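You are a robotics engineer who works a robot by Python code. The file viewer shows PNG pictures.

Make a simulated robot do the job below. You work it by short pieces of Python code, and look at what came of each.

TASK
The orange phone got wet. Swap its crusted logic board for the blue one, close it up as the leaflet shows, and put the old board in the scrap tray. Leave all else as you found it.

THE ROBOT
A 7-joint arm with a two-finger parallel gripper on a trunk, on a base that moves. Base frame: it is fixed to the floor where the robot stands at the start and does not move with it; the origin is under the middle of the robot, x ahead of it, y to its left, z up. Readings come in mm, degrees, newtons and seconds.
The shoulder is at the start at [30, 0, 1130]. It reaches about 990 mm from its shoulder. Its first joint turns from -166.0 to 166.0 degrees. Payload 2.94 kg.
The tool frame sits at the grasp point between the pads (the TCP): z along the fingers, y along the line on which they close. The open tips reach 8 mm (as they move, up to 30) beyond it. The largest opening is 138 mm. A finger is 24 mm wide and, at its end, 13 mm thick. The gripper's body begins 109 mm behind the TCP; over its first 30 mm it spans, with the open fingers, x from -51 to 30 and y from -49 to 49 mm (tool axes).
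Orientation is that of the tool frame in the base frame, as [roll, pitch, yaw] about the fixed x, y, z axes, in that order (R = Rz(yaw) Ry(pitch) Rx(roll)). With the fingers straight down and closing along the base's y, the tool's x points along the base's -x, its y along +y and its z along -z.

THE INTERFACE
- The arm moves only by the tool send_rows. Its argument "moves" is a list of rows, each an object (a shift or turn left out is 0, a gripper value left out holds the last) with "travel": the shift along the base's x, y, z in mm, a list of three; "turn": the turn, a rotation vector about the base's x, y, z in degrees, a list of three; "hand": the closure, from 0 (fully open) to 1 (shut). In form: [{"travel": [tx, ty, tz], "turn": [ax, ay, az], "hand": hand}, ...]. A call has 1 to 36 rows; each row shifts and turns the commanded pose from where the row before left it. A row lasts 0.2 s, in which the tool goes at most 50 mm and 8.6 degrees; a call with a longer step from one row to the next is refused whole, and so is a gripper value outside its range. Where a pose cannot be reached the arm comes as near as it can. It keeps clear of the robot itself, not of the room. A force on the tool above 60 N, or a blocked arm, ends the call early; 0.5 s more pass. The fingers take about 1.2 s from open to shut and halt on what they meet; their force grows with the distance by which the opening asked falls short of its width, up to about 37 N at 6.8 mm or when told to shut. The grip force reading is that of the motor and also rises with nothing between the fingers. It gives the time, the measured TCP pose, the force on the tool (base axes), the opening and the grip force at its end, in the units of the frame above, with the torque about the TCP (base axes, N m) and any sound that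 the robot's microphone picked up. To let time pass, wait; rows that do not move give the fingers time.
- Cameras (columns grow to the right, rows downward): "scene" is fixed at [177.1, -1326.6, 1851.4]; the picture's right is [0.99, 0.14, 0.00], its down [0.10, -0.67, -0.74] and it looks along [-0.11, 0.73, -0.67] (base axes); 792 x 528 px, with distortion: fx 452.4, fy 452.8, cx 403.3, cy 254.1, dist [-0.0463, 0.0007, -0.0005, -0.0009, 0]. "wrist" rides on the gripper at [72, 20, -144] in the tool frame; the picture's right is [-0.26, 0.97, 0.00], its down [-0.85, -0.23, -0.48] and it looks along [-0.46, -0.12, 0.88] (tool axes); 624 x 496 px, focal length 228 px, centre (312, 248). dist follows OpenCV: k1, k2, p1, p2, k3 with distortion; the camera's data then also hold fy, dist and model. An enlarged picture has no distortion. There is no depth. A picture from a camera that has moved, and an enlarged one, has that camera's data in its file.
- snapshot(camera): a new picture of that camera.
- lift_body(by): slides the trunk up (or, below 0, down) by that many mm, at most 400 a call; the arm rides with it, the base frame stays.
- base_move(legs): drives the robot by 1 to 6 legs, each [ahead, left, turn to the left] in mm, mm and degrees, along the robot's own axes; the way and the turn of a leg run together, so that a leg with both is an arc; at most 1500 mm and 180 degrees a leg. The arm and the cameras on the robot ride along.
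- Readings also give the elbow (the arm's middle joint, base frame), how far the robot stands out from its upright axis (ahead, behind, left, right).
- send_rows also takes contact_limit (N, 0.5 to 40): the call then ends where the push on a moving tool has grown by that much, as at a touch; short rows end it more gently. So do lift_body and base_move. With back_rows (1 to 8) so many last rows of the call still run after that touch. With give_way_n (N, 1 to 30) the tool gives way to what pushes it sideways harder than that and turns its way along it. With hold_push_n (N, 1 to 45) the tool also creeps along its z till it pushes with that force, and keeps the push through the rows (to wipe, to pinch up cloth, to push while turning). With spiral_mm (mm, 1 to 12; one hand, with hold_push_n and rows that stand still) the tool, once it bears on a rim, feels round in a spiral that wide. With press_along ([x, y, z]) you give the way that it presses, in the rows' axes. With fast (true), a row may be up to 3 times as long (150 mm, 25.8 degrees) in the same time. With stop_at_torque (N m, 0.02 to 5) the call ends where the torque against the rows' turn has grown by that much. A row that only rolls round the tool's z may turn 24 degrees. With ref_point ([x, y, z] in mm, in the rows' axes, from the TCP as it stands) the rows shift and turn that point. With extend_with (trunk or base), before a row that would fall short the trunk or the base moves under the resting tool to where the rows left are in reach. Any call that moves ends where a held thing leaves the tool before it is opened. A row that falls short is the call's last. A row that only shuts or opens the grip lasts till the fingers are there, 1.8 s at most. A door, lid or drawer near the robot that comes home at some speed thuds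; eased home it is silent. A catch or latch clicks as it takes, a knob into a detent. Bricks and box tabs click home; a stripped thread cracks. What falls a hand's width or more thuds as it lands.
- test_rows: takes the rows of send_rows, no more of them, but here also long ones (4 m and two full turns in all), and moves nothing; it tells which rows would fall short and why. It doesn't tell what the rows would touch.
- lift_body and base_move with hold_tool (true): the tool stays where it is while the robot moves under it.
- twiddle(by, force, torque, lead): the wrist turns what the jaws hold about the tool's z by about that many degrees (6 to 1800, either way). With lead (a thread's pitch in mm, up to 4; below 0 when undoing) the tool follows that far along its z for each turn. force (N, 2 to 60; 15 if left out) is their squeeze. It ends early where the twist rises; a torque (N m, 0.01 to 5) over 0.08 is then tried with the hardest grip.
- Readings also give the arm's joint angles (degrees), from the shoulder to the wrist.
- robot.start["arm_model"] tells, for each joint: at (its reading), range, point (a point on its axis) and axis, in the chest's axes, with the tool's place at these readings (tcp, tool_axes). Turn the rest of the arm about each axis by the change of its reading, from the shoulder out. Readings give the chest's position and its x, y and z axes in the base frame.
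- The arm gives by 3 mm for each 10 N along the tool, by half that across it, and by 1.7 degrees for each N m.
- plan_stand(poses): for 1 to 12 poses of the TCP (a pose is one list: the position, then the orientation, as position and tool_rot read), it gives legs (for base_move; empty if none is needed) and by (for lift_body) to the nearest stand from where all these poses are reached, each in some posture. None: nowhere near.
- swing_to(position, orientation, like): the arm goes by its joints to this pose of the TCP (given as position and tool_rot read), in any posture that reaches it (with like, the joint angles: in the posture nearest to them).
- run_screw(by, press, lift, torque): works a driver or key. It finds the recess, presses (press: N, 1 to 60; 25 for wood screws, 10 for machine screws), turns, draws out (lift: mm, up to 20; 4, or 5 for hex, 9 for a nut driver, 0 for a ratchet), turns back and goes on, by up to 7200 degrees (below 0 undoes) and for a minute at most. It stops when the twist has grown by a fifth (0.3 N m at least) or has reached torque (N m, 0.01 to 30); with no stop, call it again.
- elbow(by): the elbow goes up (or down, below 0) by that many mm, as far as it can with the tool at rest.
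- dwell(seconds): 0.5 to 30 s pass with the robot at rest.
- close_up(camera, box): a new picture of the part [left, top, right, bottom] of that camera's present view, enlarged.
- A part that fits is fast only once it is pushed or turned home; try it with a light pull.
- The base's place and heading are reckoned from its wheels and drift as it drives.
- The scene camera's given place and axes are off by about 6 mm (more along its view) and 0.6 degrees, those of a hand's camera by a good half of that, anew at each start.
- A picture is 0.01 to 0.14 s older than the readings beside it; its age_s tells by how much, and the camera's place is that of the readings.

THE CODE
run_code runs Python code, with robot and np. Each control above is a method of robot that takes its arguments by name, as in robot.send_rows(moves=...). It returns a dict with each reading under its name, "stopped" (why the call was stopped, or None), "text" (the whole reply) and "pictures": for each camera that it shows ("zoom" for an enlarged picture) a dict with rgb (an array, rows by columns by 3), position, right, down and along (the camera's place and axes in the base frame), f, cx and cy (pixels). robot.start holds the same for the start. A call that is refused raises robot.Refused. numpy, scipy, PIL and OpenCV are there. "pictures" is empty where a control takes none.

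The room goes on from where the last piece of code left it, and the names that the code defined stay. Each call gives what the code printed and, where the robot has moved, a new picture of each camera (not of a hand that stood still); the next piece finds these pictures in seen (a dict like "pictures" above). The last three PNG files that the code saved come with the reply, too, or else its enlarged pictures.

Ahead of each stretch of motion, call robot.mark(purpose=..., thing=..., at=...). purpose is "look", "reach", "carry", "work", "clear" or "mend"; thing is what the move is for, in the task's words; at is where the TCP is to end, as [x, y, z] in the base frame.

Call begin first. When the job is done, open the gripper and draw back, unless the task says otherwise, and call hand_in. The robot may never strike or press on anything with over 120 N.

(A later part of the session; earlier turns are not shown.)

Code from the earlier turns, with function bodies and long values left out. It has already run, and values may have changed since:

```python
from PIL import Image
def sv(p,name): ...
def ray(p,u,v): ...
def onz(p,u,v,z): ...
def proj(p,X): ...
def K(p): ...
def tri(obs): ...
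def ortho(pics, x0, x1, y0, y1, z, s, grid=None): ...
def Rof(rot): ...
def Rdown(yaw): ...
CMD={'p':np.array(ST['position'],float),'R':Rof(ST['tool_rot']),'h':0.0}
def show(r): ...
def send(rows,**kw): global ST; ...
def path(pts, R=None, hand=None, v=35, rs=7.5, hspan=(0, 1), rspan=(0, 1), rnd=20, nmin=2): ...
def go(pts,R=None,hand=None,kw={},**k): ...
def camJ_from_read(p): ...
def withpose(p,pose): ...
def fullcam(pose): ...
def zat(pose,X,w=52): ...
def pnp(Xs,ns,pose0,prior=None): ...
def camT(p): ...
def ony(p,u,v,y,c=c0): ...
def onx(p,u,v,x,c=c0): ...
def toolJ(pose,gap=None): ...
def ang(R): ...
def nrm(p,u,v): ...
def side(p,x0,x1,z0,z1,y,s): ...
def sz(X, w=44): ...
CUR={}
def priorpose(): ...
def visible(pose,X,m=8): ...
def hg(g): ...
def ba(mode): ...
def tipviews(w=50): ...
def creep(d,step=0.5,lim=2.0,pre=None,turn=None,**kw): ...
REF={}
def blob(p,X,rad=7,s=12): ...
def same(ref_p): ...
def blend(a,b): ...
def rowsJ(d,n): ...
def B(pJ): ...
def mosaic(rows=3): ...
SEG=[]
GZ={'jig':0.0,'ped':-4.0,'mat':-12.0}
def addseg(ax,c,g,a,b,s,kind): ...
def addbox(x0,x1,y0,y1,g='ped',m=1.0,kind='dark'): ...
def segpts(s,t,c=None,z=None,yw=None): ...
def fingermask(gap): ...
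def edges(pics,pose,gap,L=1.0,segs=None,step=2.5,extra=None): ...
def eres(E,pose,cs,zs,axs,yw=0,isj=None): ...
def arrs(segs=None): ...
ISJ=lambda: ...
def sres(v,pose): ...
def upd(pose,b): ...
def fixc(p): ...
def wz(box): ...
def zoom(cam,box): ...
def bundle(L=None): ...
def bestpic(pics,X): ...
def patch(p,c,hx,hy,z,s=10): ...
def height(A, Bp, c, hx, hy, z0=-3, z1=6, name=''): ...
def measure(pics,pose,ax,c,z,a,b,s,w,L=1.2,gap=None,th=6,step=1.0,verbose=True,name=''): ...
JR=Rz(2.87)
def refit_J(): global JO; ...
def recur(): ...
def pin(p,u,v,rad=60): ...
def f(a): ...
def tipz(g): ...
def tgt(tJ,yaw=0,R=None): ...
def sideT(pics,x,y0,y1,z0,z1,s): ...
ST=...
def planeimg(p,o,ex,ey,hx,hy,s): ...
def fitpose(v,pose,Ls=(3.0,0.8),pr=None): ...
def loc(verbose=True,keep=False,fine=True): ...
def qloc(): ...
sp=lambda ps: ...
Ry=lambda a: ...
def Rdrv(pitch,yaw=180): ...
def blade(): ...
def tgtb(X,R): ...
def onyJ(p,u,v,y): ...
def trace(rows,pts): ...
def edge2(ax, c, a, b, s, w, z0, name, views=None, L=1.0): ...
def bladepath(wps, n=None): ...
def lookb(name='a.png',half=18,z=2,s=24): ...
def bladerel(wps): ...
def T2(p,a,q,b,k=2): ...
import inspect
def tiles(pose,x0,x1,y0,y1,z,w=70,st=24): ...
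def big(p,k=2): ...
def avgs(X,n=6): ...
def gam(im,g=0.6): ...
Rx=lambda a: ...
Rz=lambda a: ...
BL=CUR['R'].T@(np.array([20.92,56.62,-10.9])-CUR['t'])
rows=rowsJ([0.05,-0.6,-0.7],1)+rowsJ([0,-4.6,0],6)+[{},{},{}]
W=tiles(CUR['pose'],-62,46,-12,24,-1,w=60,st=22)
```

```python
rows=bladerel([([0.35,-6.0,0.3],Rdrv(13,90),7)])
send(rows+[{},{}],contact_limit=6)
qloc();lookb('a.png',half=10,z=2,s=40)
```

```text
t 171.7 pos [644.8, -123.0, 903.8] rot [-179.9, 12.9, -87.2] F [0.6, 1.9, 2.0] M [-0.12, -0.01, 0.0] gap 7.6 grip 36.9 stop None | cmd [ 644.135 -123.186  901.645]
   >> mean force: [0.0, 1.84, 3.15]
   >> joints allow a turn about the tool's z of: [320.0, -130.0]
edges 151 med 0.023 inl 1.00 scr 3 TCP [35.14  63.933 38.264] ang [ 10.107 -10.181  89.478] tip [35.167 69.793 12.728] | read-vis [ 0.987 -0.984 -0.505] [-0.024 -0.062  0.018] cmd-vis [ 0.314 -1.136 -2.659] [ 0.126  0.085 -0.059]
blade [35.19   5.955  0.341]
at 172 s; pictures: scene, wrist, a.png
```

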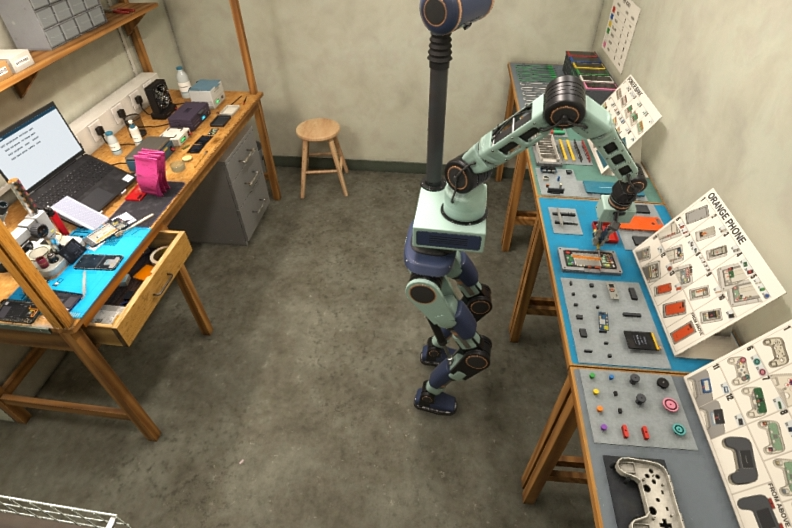

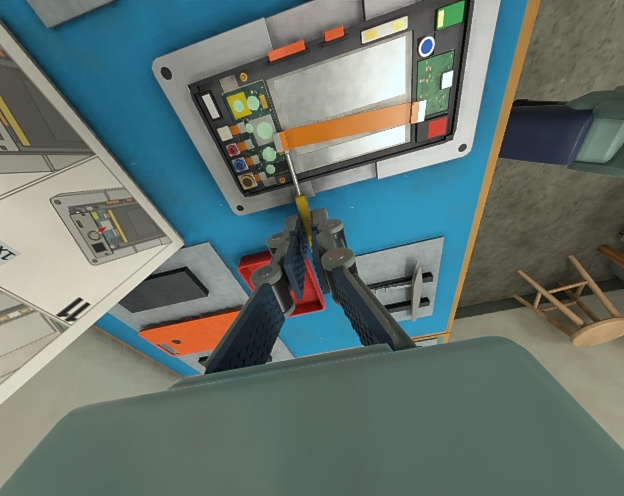

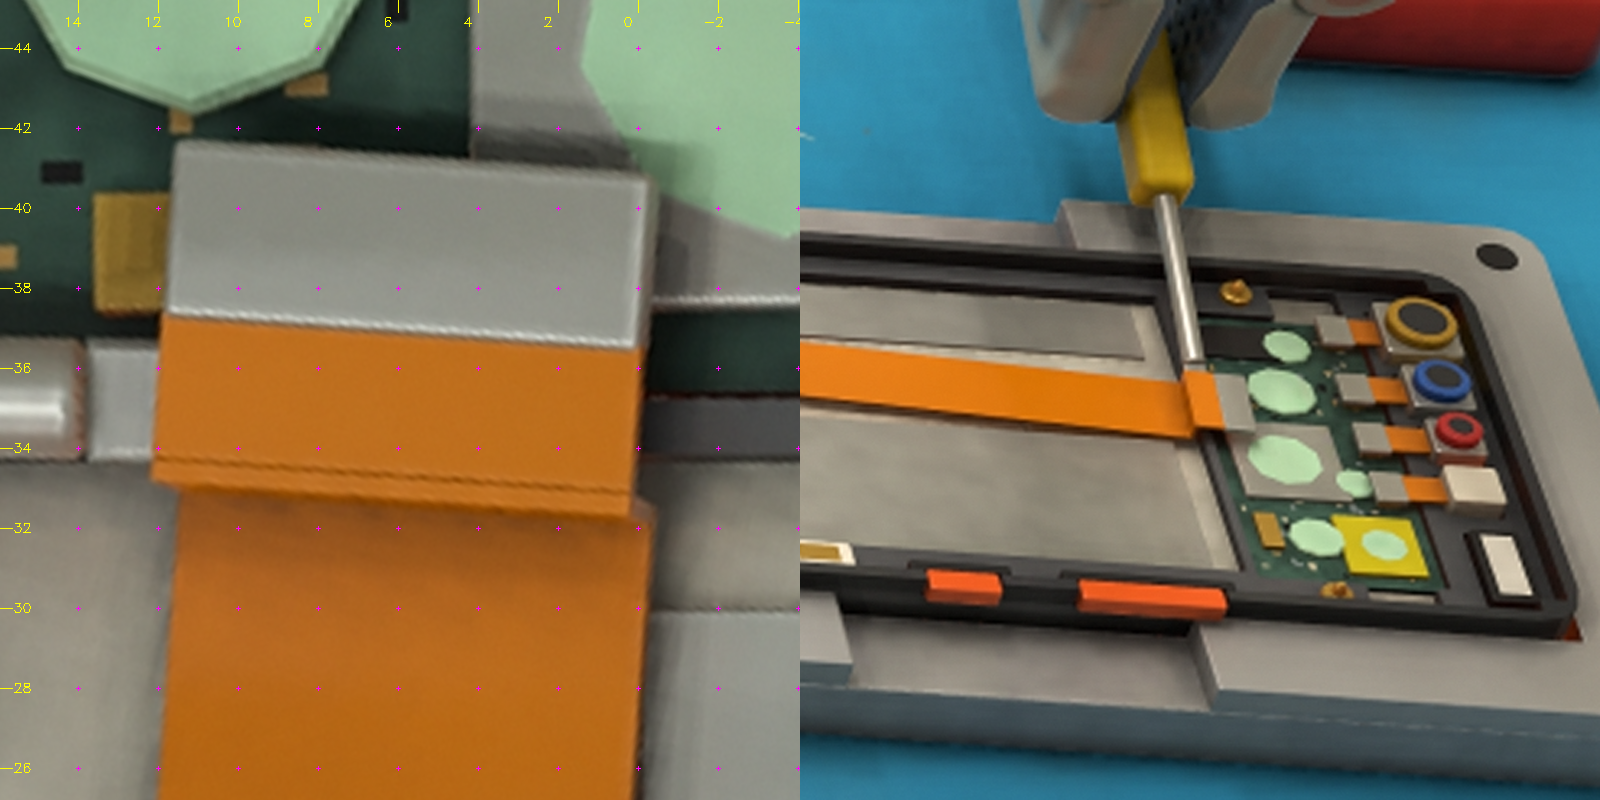

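```python
rows=bladerel([([0.1,0.5,4.8],Rdrv(6,90),5)])
send(rows)
qloc();lookb('a.png',half=10,z=5,s=40)
W=tiles(CUR['pose'],-62,46,-12,24,-1,w=60,st=22)
Image.fromarray(np.hstack([ortho(W,4,46,-12,24,3.0,24,2),ortho(W,-62,-20,-12,24,1.0,24,2)])).save('b.png');print(CUR['pose'][0])
```

```text
t 173.0 pos [643.6, -117.1, 901.1] rot [179.8, 5.9, -87.3] F [0.5, -0.4, -1.2] M [-0.03, -0.02, 0.01] gap 7.6 grip 37.0 stop None | cmd [ 644.006 -118.481  899.106]
   >> joints allow a turn about the tool's z of: [320.0, -130.0]
edges 153 med 0.157 inl 0.48 scr 3 TCP [35.292 67.938 35.833] ang [ 5.546 -4.84  89.889] tip [35.087 70.955  9.808] | read-vis [-0.068  0.964 -0.774] [-0.713 -0.249 -0.17 ] cmd-vis [ 0.268 -0.435 -2.767] [-0.563 -0.398 -0.192]
blade [35.212  6.142  4.513]
[ 15.361 -16.743 171.922]
at 173 s; pictures: scene, wrist, a.png, b.png
```

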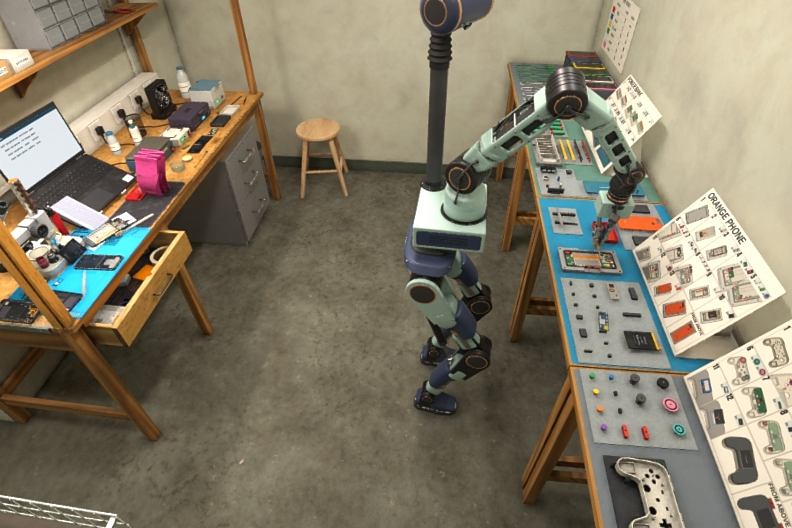

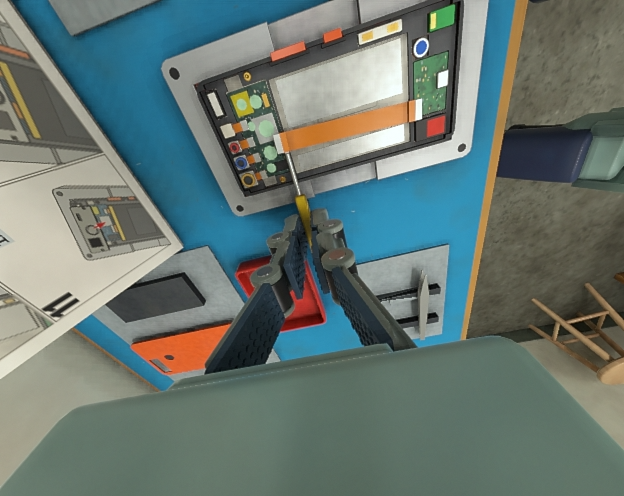

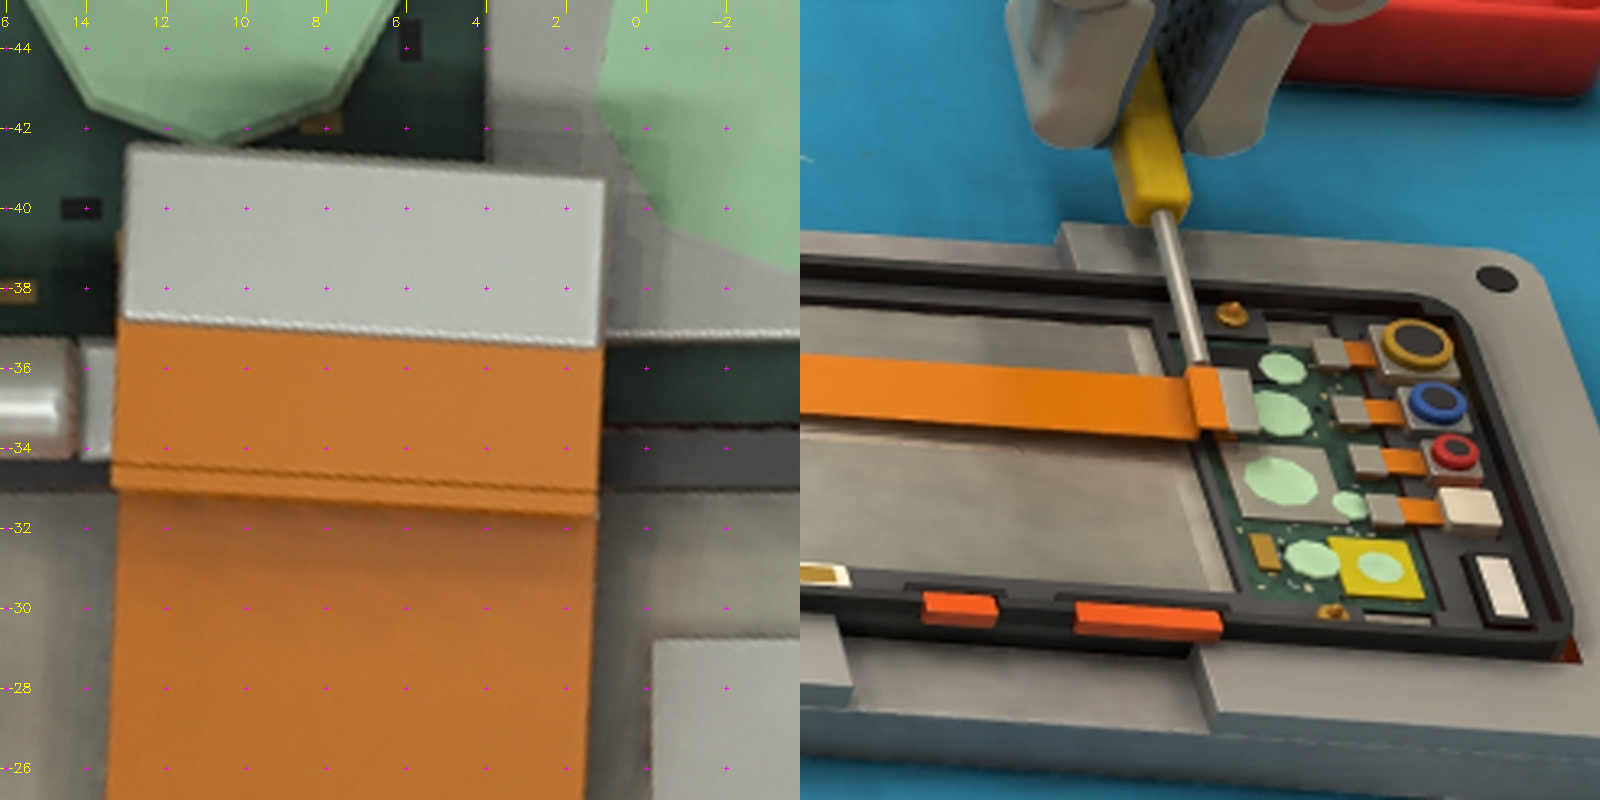

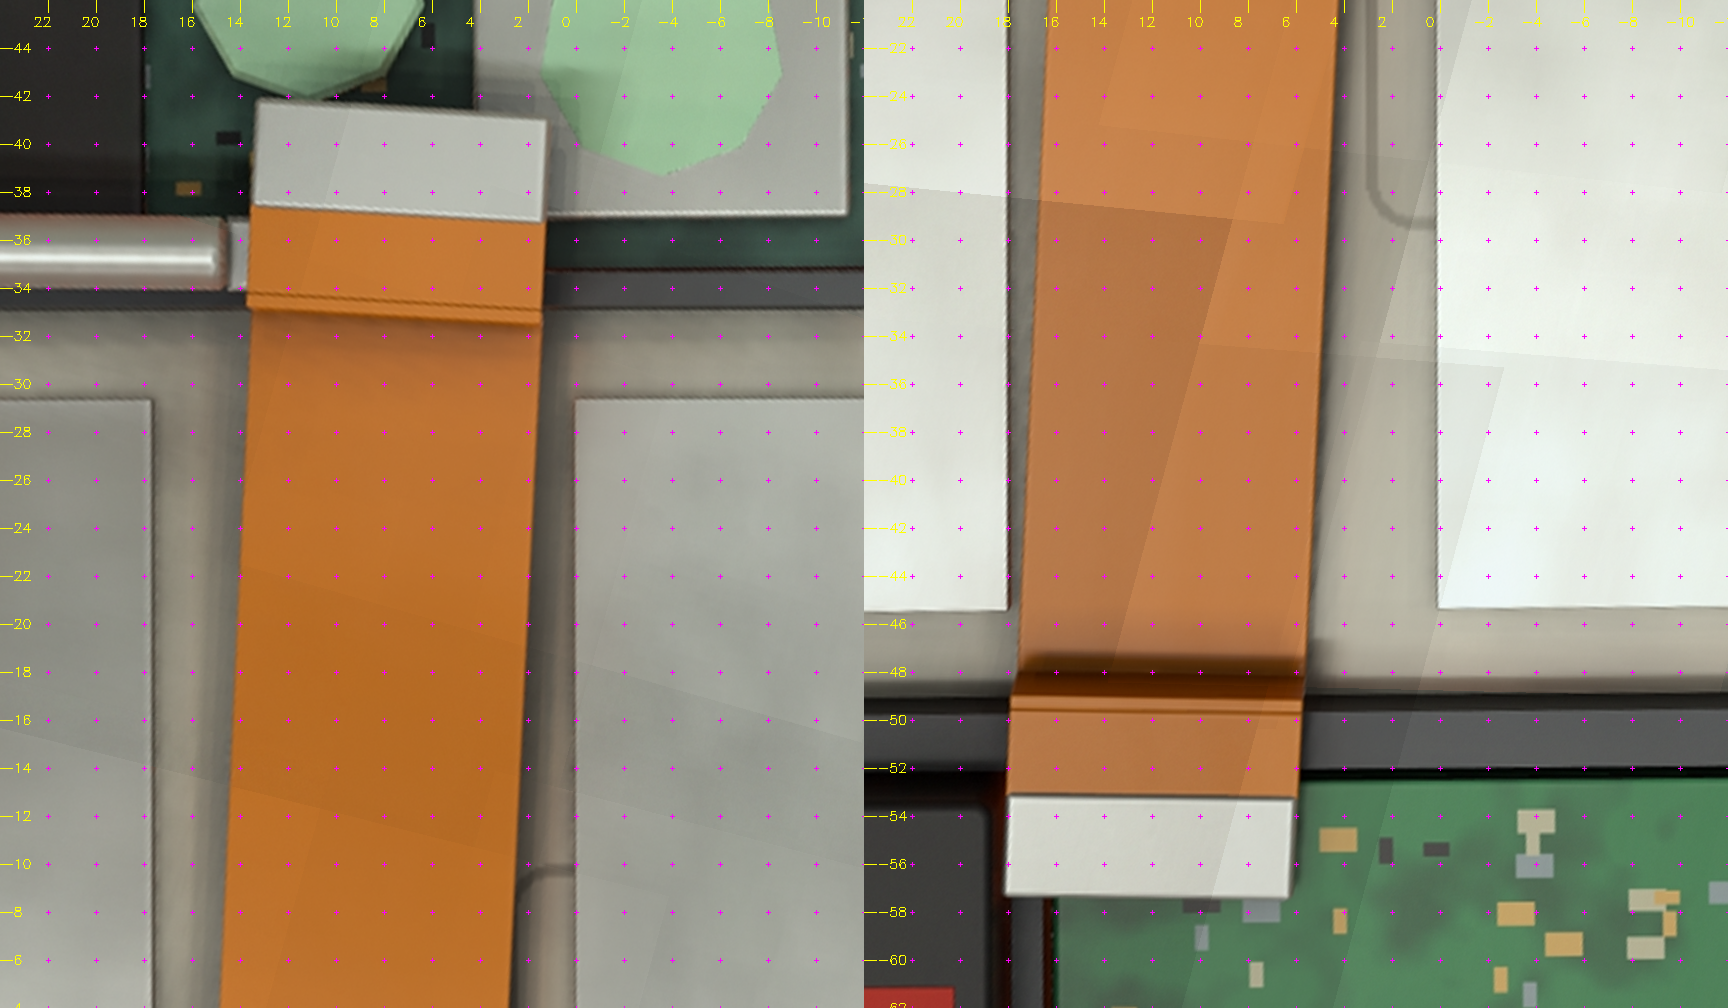

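```python
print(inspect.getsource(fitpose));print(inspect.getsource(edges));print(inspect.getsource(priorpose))
for s in SEG: print(s)
print(GZ)
```

```text
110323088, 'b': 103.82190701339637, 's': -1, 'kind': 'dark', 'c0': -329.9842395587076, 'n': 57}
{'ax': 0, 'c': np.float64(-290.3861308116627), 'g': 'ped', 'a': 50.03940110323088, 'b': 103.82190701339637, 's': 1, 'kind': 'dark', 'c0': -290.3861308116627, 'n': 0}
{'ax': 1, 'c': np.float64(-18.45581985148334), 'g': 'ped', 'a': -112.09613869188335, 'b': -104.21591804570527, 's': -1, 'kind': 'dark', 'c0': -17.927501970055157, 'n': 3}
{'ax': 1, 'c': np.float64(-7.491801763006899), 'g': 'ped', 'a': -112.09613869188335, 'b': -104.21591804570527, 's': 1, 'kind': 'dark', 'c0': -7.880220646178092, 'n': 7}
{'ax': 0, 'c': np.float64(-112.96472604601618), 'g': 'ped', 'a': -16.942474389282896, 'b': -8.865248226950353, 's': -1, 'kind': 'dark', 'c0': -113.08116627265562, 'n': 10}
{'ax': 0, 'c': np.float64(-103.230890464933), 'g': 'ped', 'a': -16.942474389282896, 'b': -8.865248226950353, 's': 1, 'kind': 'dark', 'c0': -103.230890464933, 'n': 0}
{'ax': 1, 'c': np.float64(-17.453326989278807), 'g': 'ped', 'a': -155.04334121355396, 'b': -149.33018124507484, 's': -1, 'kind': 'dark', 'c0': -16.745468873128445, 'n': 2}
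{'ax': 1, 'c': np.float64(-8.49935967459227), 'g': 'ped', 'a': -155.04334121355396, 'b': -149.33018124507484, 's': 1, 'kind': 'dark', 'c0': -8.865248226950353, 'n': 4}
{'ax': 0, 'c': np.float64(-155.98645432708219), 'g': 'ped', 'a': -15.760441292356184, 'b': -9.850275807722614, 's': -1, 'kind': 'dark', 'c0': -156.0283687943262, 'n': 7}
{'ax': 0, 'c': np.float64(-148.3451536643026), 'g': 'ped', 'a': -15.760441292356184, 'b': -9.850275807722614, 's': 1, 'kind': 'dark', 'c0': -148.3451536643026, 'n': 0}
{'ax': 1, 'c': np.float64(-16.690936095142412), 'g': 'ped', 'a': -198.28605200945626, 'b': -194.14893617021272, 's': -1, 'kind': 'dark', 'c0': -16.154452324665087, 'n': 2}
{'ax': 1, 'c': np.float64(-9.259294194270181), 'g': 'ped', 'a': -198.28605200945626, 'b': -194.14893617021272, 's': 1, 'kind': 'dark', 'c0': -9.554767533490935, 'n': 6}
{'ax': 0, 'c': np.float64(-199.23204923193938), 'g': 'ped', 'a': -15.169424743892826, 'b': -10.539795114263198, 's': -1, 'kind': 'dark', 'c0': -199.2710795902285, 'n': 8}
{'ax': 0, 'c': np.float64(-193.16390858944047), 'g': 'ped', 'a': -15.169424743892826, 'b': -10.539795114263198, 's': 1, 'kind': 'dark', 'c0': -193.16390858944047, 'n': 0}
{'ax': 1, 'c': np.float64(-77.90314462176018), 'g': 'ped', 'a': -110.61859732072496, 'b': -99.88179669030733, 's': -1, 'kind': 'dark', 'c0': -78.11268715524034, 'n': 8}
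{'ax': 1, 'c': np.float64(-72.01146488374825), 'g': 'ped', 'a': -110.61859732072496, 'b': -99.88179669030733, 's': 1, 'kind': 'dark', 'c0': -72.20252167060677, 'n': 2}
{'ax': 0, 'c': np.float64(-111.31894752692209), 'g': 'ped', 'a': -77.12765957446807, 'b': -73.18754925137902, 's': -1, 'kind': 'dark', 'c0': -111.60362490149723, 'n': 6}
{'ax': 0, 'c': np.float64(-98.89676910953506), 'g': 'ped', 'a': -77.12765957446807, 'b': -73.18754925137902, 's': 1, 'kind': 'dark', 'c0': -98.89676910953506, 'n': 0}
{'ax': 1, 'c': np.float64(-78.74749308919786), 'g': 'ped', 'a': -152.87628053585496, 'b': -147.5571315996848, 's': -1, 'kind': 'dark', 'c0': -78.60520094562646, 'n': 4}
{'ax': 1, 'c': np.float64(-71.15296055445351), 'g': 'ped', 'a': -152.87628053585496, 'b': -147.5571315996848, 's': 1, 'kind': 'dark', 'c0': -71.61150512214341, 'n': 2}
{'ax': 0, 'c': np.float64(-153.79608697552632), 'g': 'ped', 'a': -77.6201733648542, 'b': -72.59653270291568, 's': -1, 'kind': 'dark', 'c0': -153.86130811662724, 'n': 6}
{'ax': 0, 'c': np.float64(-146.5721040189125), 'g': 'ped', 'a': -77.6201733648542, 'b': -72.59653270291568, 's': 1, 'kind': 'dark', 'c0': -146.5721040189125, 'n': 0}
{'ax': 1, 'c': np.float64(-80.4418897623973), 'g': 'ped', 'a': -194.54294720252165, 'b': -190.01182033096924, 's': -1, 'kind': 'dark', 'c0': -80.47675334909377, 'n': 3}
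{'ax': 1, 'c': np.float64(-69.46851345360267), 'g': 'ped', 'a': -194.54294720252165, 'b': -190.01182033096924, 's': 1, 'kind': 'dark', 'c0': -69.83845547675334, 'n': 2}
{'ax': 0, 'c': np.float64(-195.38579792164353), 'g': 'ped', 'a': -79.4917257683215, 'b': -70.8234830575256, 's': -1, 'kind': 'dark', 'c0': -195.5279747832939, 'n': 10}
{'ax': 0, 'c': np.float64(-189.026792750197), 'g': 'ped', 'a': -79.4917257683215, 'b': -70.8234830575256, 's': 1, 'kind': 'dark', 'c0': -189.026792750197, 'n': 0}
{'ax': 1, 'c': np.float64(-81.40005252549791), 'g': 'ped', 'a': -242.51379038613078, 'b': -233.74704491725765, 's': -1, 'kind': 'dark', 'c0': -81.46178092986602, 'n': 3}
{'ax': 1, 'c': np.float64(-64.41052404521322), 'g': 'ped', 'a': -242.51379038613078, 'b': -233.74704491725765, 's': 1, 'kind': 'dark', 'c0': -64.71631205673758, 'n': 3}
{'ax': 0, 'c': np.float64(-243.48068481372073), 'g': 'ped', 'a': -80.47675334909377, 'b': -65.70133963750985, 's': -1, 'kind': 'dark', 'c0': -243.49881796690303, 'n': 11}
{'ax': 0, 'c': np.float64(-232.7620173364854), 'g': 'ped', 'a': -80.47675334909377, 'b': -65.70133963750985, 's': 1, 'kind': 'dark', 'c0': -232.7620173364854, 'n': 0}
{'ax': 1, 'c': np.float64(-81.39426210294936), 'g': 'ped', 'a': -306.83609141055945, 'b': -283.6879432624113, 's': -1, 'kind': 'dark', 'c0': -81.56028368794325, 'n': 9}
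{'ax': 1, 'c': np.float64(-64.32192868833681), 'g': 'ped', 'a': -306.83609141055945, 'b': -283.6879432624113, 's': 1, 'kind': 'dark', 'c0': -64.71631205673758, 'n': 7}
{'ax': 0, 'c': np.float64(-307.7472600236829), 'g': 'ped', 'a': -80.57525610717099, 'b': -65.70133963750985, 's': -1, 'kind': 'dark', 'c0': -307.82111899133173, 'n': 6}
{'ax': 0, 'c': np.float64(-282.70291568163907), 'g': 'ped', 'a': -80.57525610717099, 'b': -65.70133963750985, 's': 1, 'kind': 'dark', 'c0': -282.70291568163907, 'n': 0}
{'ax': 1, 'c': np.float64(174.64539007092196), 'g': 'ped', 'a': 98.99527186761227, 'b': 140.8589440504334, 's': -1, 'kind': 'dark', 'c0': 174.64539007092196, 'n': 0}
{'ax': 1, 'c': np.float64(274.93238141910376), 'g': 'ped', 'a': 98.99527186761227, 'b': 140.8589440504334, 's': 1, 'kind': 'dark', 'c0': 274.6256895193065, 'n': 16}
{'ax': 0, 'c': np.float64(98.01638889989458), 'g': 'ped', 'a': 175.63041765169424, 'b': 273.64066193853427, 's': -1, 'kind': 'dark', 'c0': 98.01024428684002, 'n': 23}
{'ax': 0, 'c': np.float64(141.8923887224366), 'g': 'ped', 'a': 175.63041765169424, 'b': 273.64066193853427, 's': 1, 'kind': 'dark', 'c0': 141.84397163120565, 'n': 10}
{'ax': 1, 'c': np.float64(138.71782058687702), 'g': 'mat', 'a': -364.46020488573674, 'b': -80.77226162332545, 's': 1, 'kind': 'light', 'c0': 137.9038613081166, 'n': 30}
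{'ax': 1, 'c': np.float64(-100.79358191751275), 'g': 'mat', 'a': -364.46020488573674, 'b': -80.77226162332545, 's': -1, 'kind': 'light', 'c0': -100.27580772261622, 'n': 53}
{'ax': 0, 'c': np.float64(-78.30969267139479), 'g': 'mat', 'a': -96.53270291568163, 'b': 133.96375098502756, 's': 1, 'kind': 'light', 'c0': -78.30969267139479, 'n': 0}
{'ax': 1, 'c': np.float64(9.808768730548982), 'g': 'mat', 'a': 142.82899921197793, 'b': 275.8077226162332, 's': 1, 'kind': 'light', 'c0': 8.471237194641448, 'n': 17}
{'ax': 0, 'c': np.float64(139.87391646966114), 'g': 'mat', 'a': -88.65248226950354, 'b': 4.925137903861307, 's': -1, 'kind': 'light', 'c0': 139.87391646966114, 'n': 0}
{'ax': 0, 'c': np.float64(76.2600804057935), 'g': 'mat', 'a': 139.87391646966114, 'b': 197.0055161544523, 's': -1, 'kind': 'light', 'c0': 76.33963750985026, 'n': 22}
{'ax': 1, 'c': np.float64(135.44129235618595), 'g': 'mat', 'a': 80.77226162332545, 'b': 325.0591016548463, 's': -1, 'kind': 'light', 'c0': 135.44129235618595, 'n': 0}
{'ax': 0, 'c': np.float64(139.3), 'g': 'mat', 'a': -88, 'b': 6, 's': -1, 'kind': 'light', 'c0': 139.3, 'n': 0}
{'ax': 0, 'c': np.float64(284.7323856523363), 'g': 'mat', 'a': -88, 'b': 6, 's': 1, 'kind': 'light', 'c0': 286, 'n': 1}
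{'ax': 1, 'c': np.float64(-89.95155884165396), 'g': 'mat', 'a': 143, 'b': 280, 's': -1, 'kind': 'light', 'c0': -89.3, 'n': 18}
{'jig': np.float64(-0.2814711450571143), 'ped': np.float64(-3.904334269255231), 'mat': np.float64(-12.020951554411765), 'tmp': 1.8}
at 173 s; pictures: none, as the robot has not moved
```

```python
def resid():
    v=CUR['v'];E=v['E'];r=v['res']
    for i in np.unique(E[:,0]).astype(int):
        m=E[:,0]==i;s=SEG[i];print(s['g'],s['ax'],round(float(s['c']),1),m.sum(),'%.2f %.2f %.2f'%(r[m][0],np.median(r[m]),r[m][-1]))
    print(sres(v,CUR['pose']))
resid()
loc();resid();print(blade())
```

```text
jig 0 -52.0 21 0.15 0.15 0.05
jig 1 -93.0 20 0.56 0.31 0.06
jig 0 52.0 17 -0.01 -0.16 -0.15
jig 0 52.0 18 -0.08 0.04 0.03
jig 1 93.1 22 -0.08 -0.04 0.01
ped 1 274.9 12 -0.10 -0.05 0.01
ped 0 141.9 24 0.41 0.43 0.33
mat 1 138.7 1 -0.50 -0.50 -0.50
mat 1 -90.0 18 -0.61 -0.83 -0.98
[-0.055 -0.216 -0.088  0.143  0.227  0.165]
edges 157 med 0.017 inl 1.00 scr 3 TCP [35.177 68.36  35.638] ang [ 4.908 -4.506 89.783] tip [35.063 71.097  9.582] | read-vis [ 0.047  0.541 -0.578] [-0.095 -0.063 -0.035] cmd-vis [ 0.383 -0.858 -2.572] [ 0.055 -0.212 -0.056]
jig 0 -52.0 22 0.00 0.00 -0.00
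jig 1 -93.0 19 0.01 0.00 0.01
jig 0 52.0 22 -0.09 -0.08 -0.07
jig 0 52.0 17 -0.03 0.03 0.02
jig 1 93.1 23 -0.03 -0.02 0.06
ped 1 274.9 12 -0.02 -0.01 -0.02
ped 0 141.9 23 -0.05 0.01 -0.01
mat 1 138.7 1 -0.05 -0.05 -0.05
mat 1 -90.0 18 0.05 0.03 0.01
[-0.238 -0.178  0.273  0.149  0.    -0.081]
[35.053  6.23   4.986]
at 173 s; pictures: 1157_zoom.png, 1158_zoom.png, 1159_zoom.png
```

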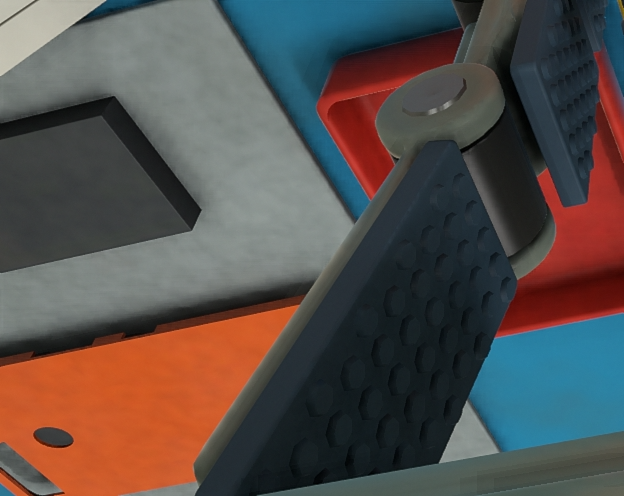

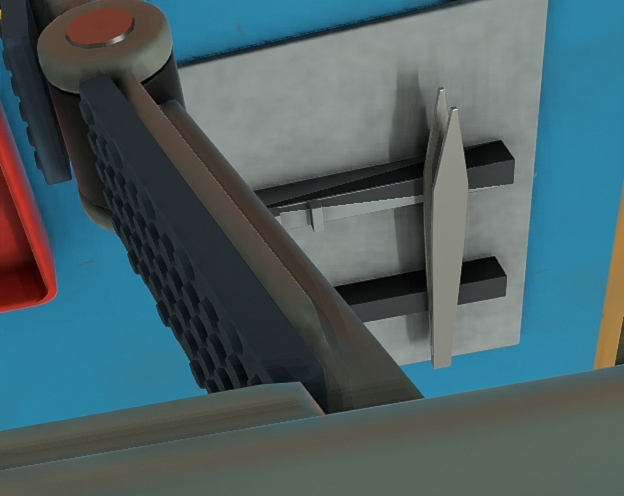

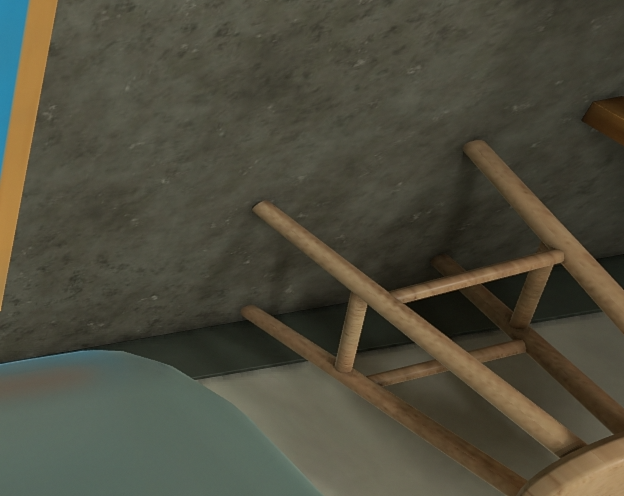

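```python
def qloc():
    for k in range(3):
        p=loc(fine=False,verbose=(k>=0))
        if (np.abs(CUR['v']['res'])<.15).mean()>0.8: break
    return p
rows=bladerel([([7.3,3.0,-0.4],None,5)])
send(rows,contact_limit=3.5)
if not ST['stopped']:
    robot.mark(purpose='clear',thing='flex cable',at=(CMD['p']+JR@np.array([0,14,3])).tolist())
    rows=bladerel([([0,0,-3.2],Rdrv(10,90),3),([0,8.5,1.0],None,3),([0,5,4],None,2)])
    send(rows+[{}])
qloc();print(blade())
W=tiles(CUR['pose'],-62,52,-12,24,-1,w=60,st=22)
Image.fromarray(np.hstack([ortho(W,10,52,-12,24,3.0,24,2),ortho(W,-62,-20,-12,24,1.0,24,2)])).save('a.png');print(CUR['pose'][0])
sv(sz([-5,0,2],44),'b.png')
```

```text
t 174.8 pos [651.3, -114.8, 900.8] rot [179.9, 5.9, -87.2] F [0.7, -0.7, -0.1] M [-0.01, 0.01, 0.04] gap 7.6 grip 37.3 stop None | cmd [ 651.146 -115.119  898.706]
   >> joints allow a turn about the tool's z of: [310.0, -130.0]
t 177.0 pos [651.9, -102.3, 906.5] rot [179.9, 9.8, -87.2] F [-0.2, 0.3, -0.7] M [-0.02, 0.01, -0.02] gap 7.6 grip 36.7 stop None | cmd [ 650.582 -103.927  904.763]
   >> joints allow a turn about the tool's z of: [310.0, -130.0]
edges 141 med 0.024 inl 1.00 scr 3 TCP [43.158 83.751 40.782] ang [ 7.943 -7.704 89.635] tip [43.093 88.286 14.977] | read-vis [ 1.097 -0.484 -0.322] [-0.166 -0.063  0.051] cmd-vis [-0.301 -2.042 -2.059] [ 0.083 -0.112 -0.067]
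[43.091 23.893  5.9  ]
[ 22.328  -8.69  171.583]
at 177 s; pictures: scene, wrist, a.png, b.png
```

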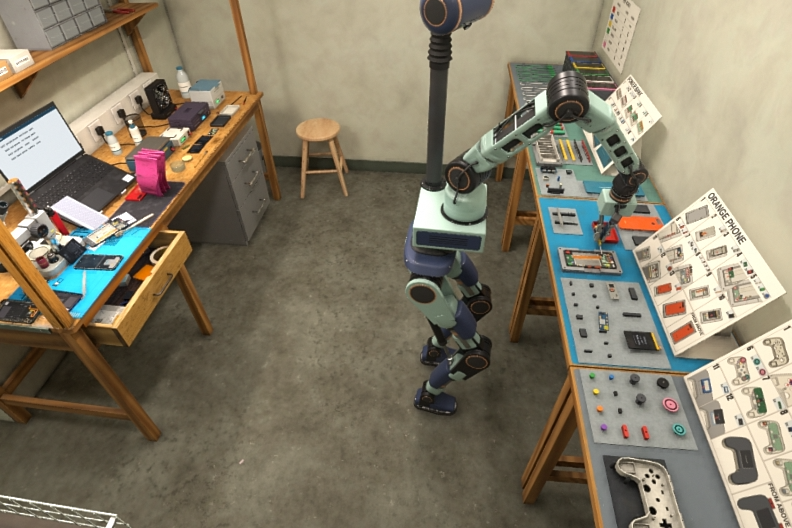

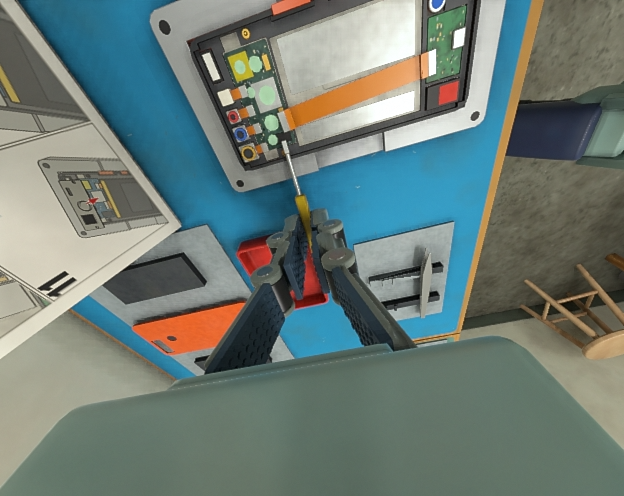

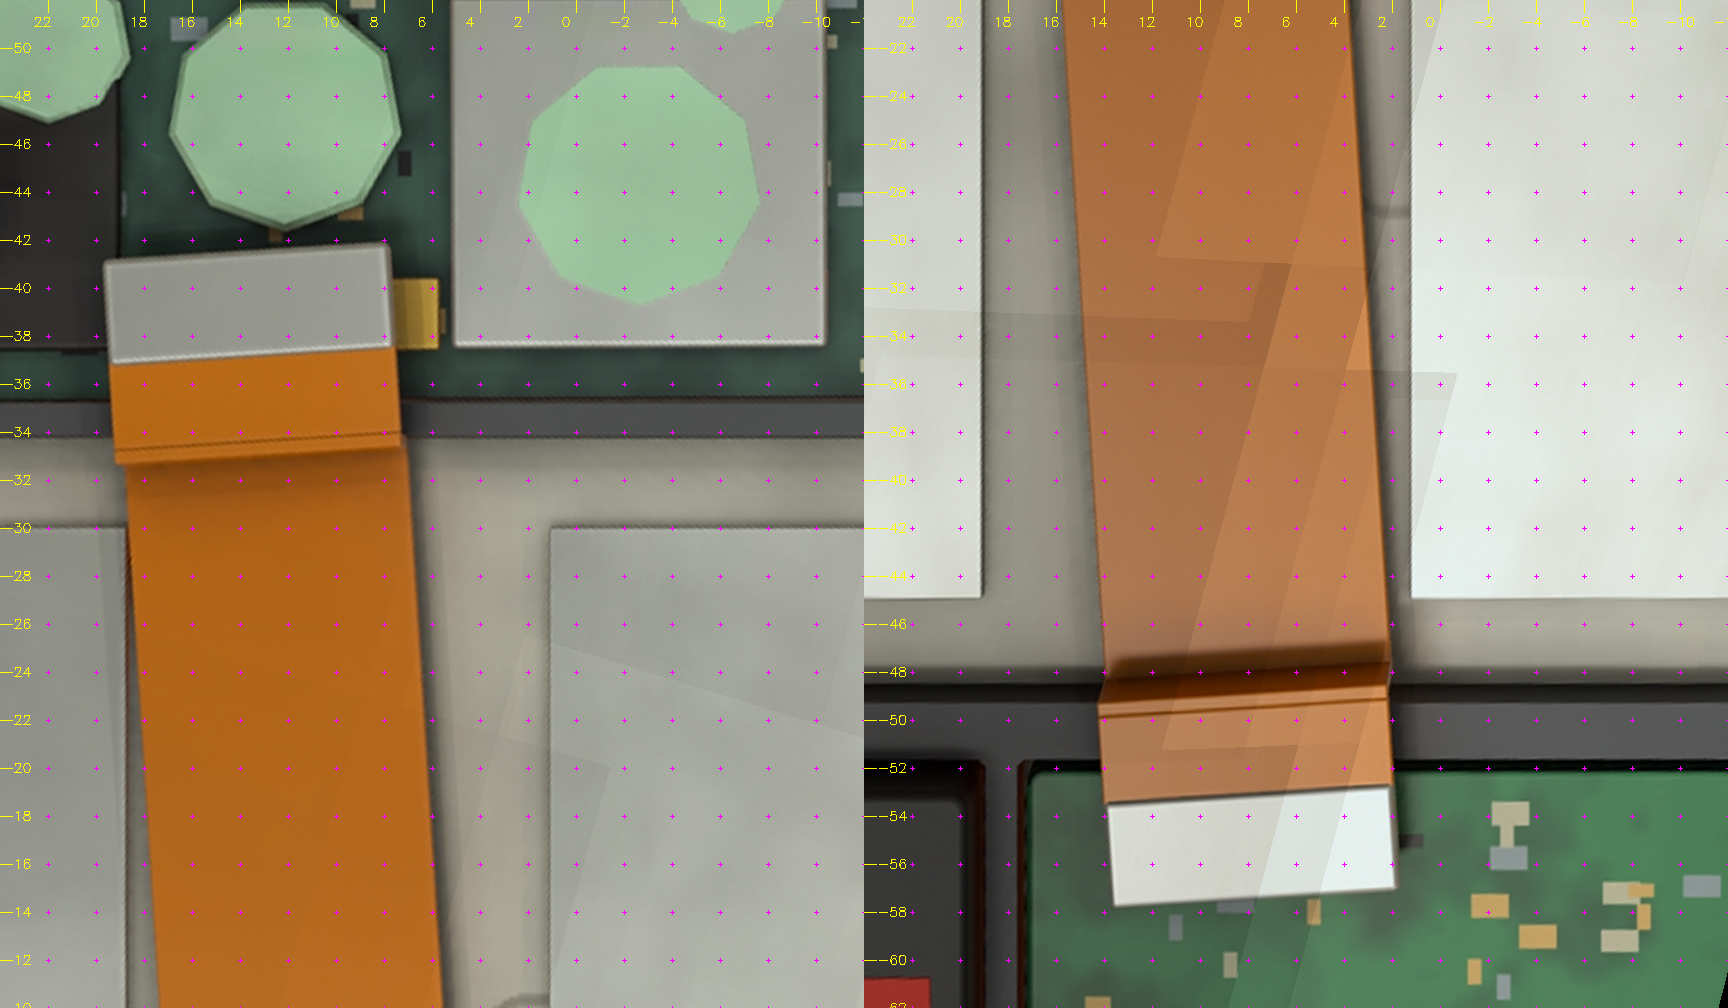

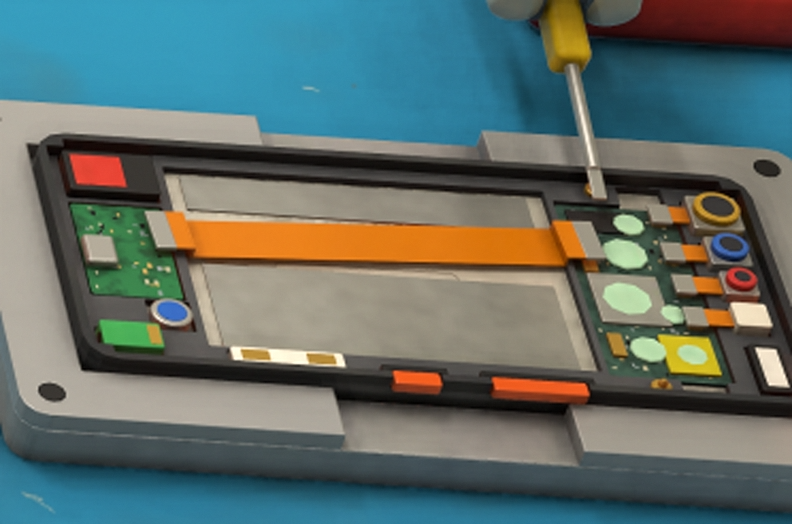

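```python
S5=avgs([30,10,0],5)
a=ortho(W,22,48,0,26,3.0,34,2);b=ortho([S5],22,48,0,26,3.0,34,2)
Image.fromarray(np.hstack([a,b])).save('a.png')
S6=avgs([-45,10,0],5)
a=ortho(W,-62,-36,-5,21,1.5,34,2);b=ortho([S6],-62,-36,-5,21,1.5,34,2)
Image.fromarray(np.hstack([a,b])).save('b.png')
```

```text
at 177 s; pictures: a.png, b.png
```

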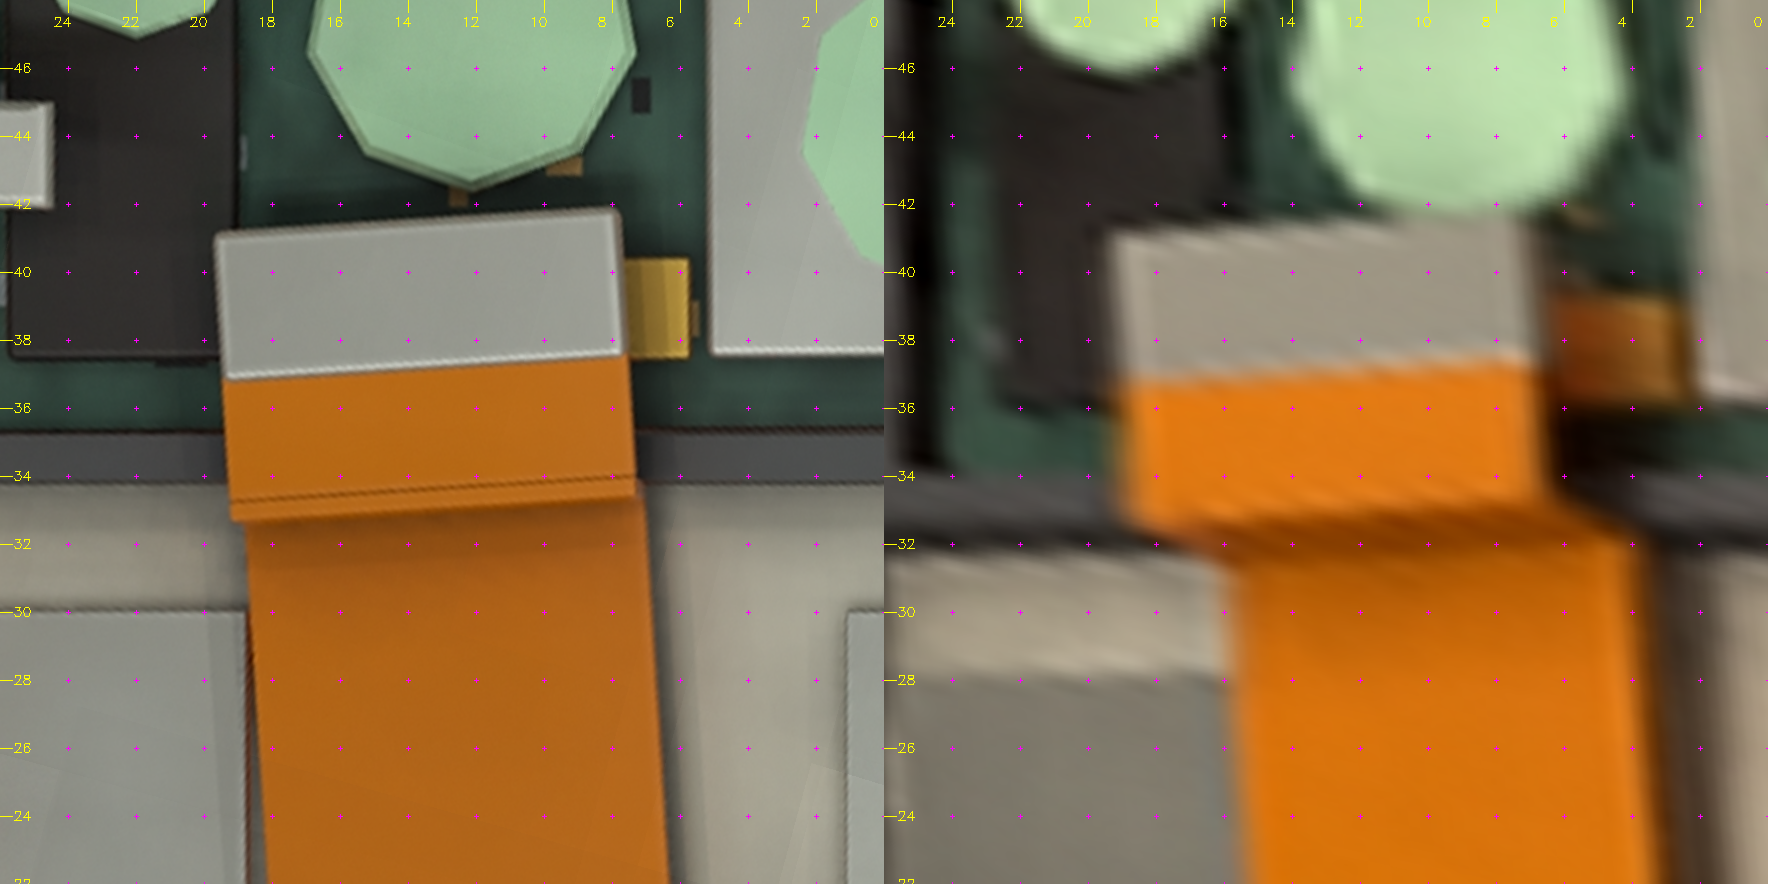

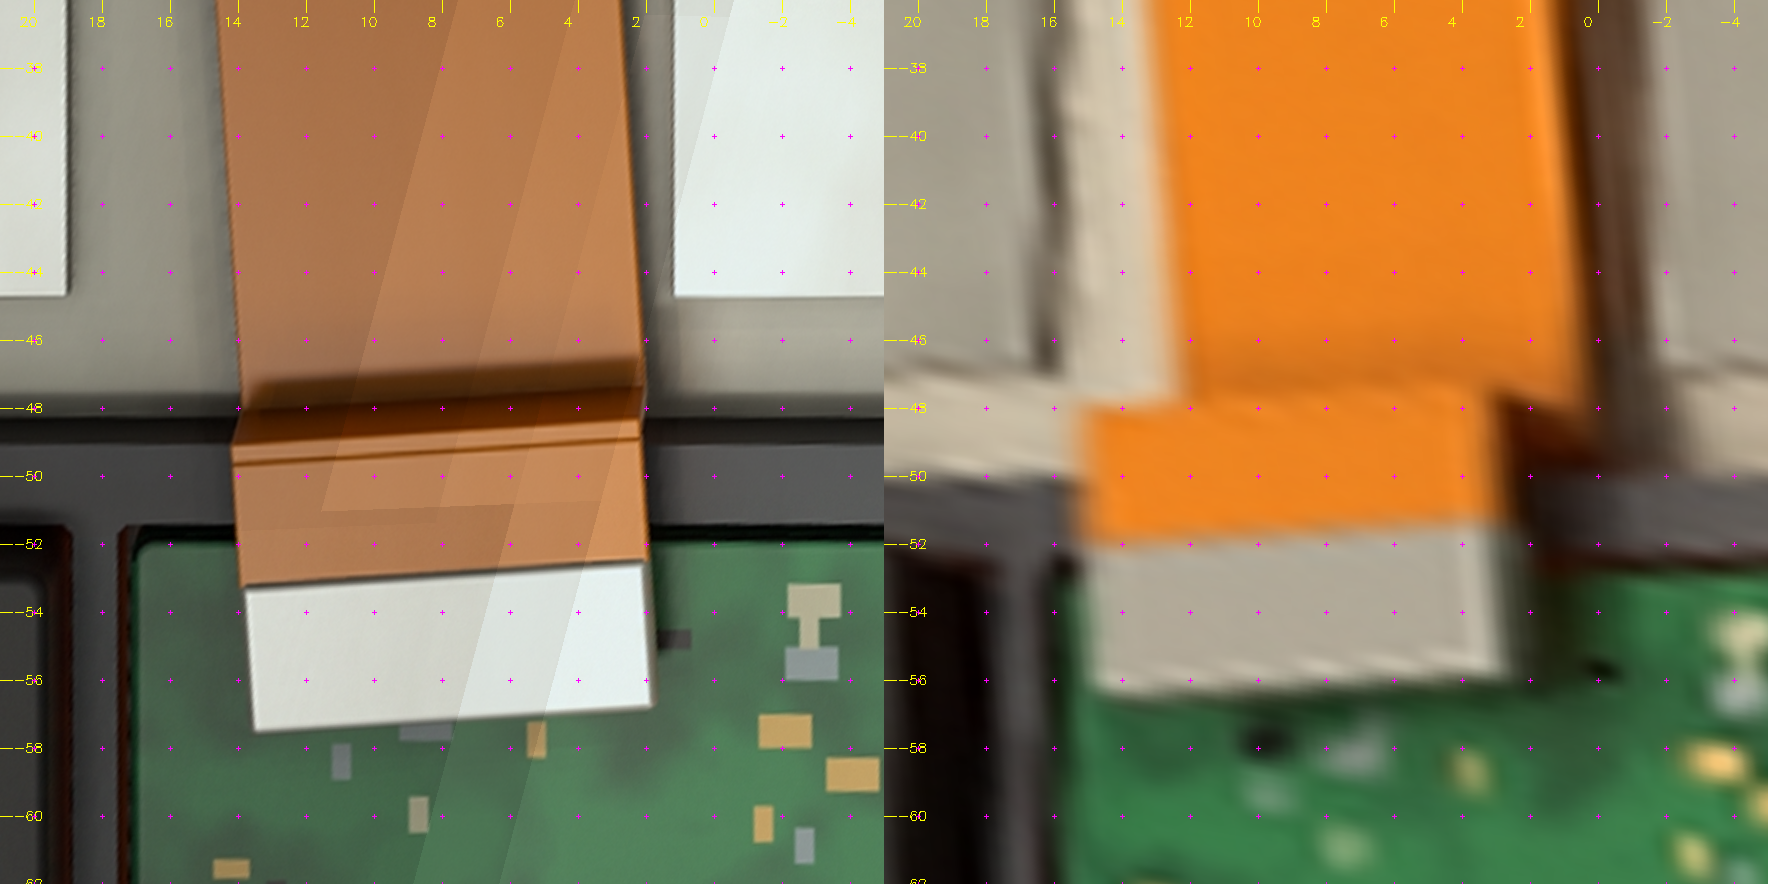

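```python
def drvdown():
    p,R=tgtb([21.5,57.5,-8.0],Rdrv(0,90))
    robot.mark(purpose='carry',thing='flat driver',at=(p-[0,0,3]).tolist())
    rows=path([CMD['p']+JR@np.array([-3,14,7]),p+[0,0,28],p],R,v=20,rnd=16,rspan=(0.1,0.7))
    T=trace(rows,[BL,BL-[118,0,0]]);print(np.round(T,1))
    send(rows)
    send(rowsJ([0,0,-0.8],1)+rowsJ([0,0,-4.0],7),contact_limit=3)
    qloc();print(blade())
    REF['driver_mat']=dict(t=CUR['t'].copy(),R=CUR['R'].copy(),cmd=CMD['p'].copy(),cR=CMD['R'].copy(),BL=BL.copy(),tip=blade())
drvdown()
```

```text
[[ 41.8  26.2   6.4  42.2 142.6  26.3]
 [ 37.8  36.   13.5  38.2 153.2  27.2]
 [ 28.   47.5  16.2  28.3 165.3  21.7]
 [ 21.2  55.2   7.9  21.6 173.2   8.2]
 [ 21.   55.5  -4.9  21.3 173.5  -4.8]
 [ 21.   55.5 -10.1  21.3 173.5 -10. ]]
t 178.7 pos [625.4, -65.6, 883.2] rot [179.9, 0.0, -87.4] F [0.0, -1.1, -1.0] M [-0.01, -0.01, 0.0] gap 7.6 grip 36.7 stop None | cmd [626.873 -66.326 879.977]
   >> joints allow a turn about the tool's z of: [310.0, -140.0]
t 180.5 pos [627.3, -65.6, 879.5] rot [179.9, 0.1, -87.4] F [0.5, -0.1, 0.0] M [0.04, 0.04, -0.01] gap 7.6 grip 36.7 stop stopped in row 7: the force on the tool changed by as much as was asked; the commanded pose now lies on the row's line, as far along as the tool got | cmd [627.3 -65.6 879.5]
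   >> joints allow a turn about the tool's z of: [310.0, -140.0]
   >> stopped in row 7: the force on the tool changed by as much as was asked; the commanded pose now lies on the row's line, as far along as the tool got
edges 85 med 0.027 inl 1.00 scr 2 TCP [ 19.8   120.946  13.275] ang [ 0.068 -0.025 89.812] tip [ 19.788 120.973 -12.925] | read-vis [1.723 0.207 0.184] [ 0.041  0.073 -0.082] cmd-vis [1.723 0.207 0.184] [-0.009  0.023  0.018]
[ 19.715  55.979 -10.787]
at 181 s; pictures: scene, wrist, 1197_zoom.png, 1198_zoom.png, 1199_zoom.png
```

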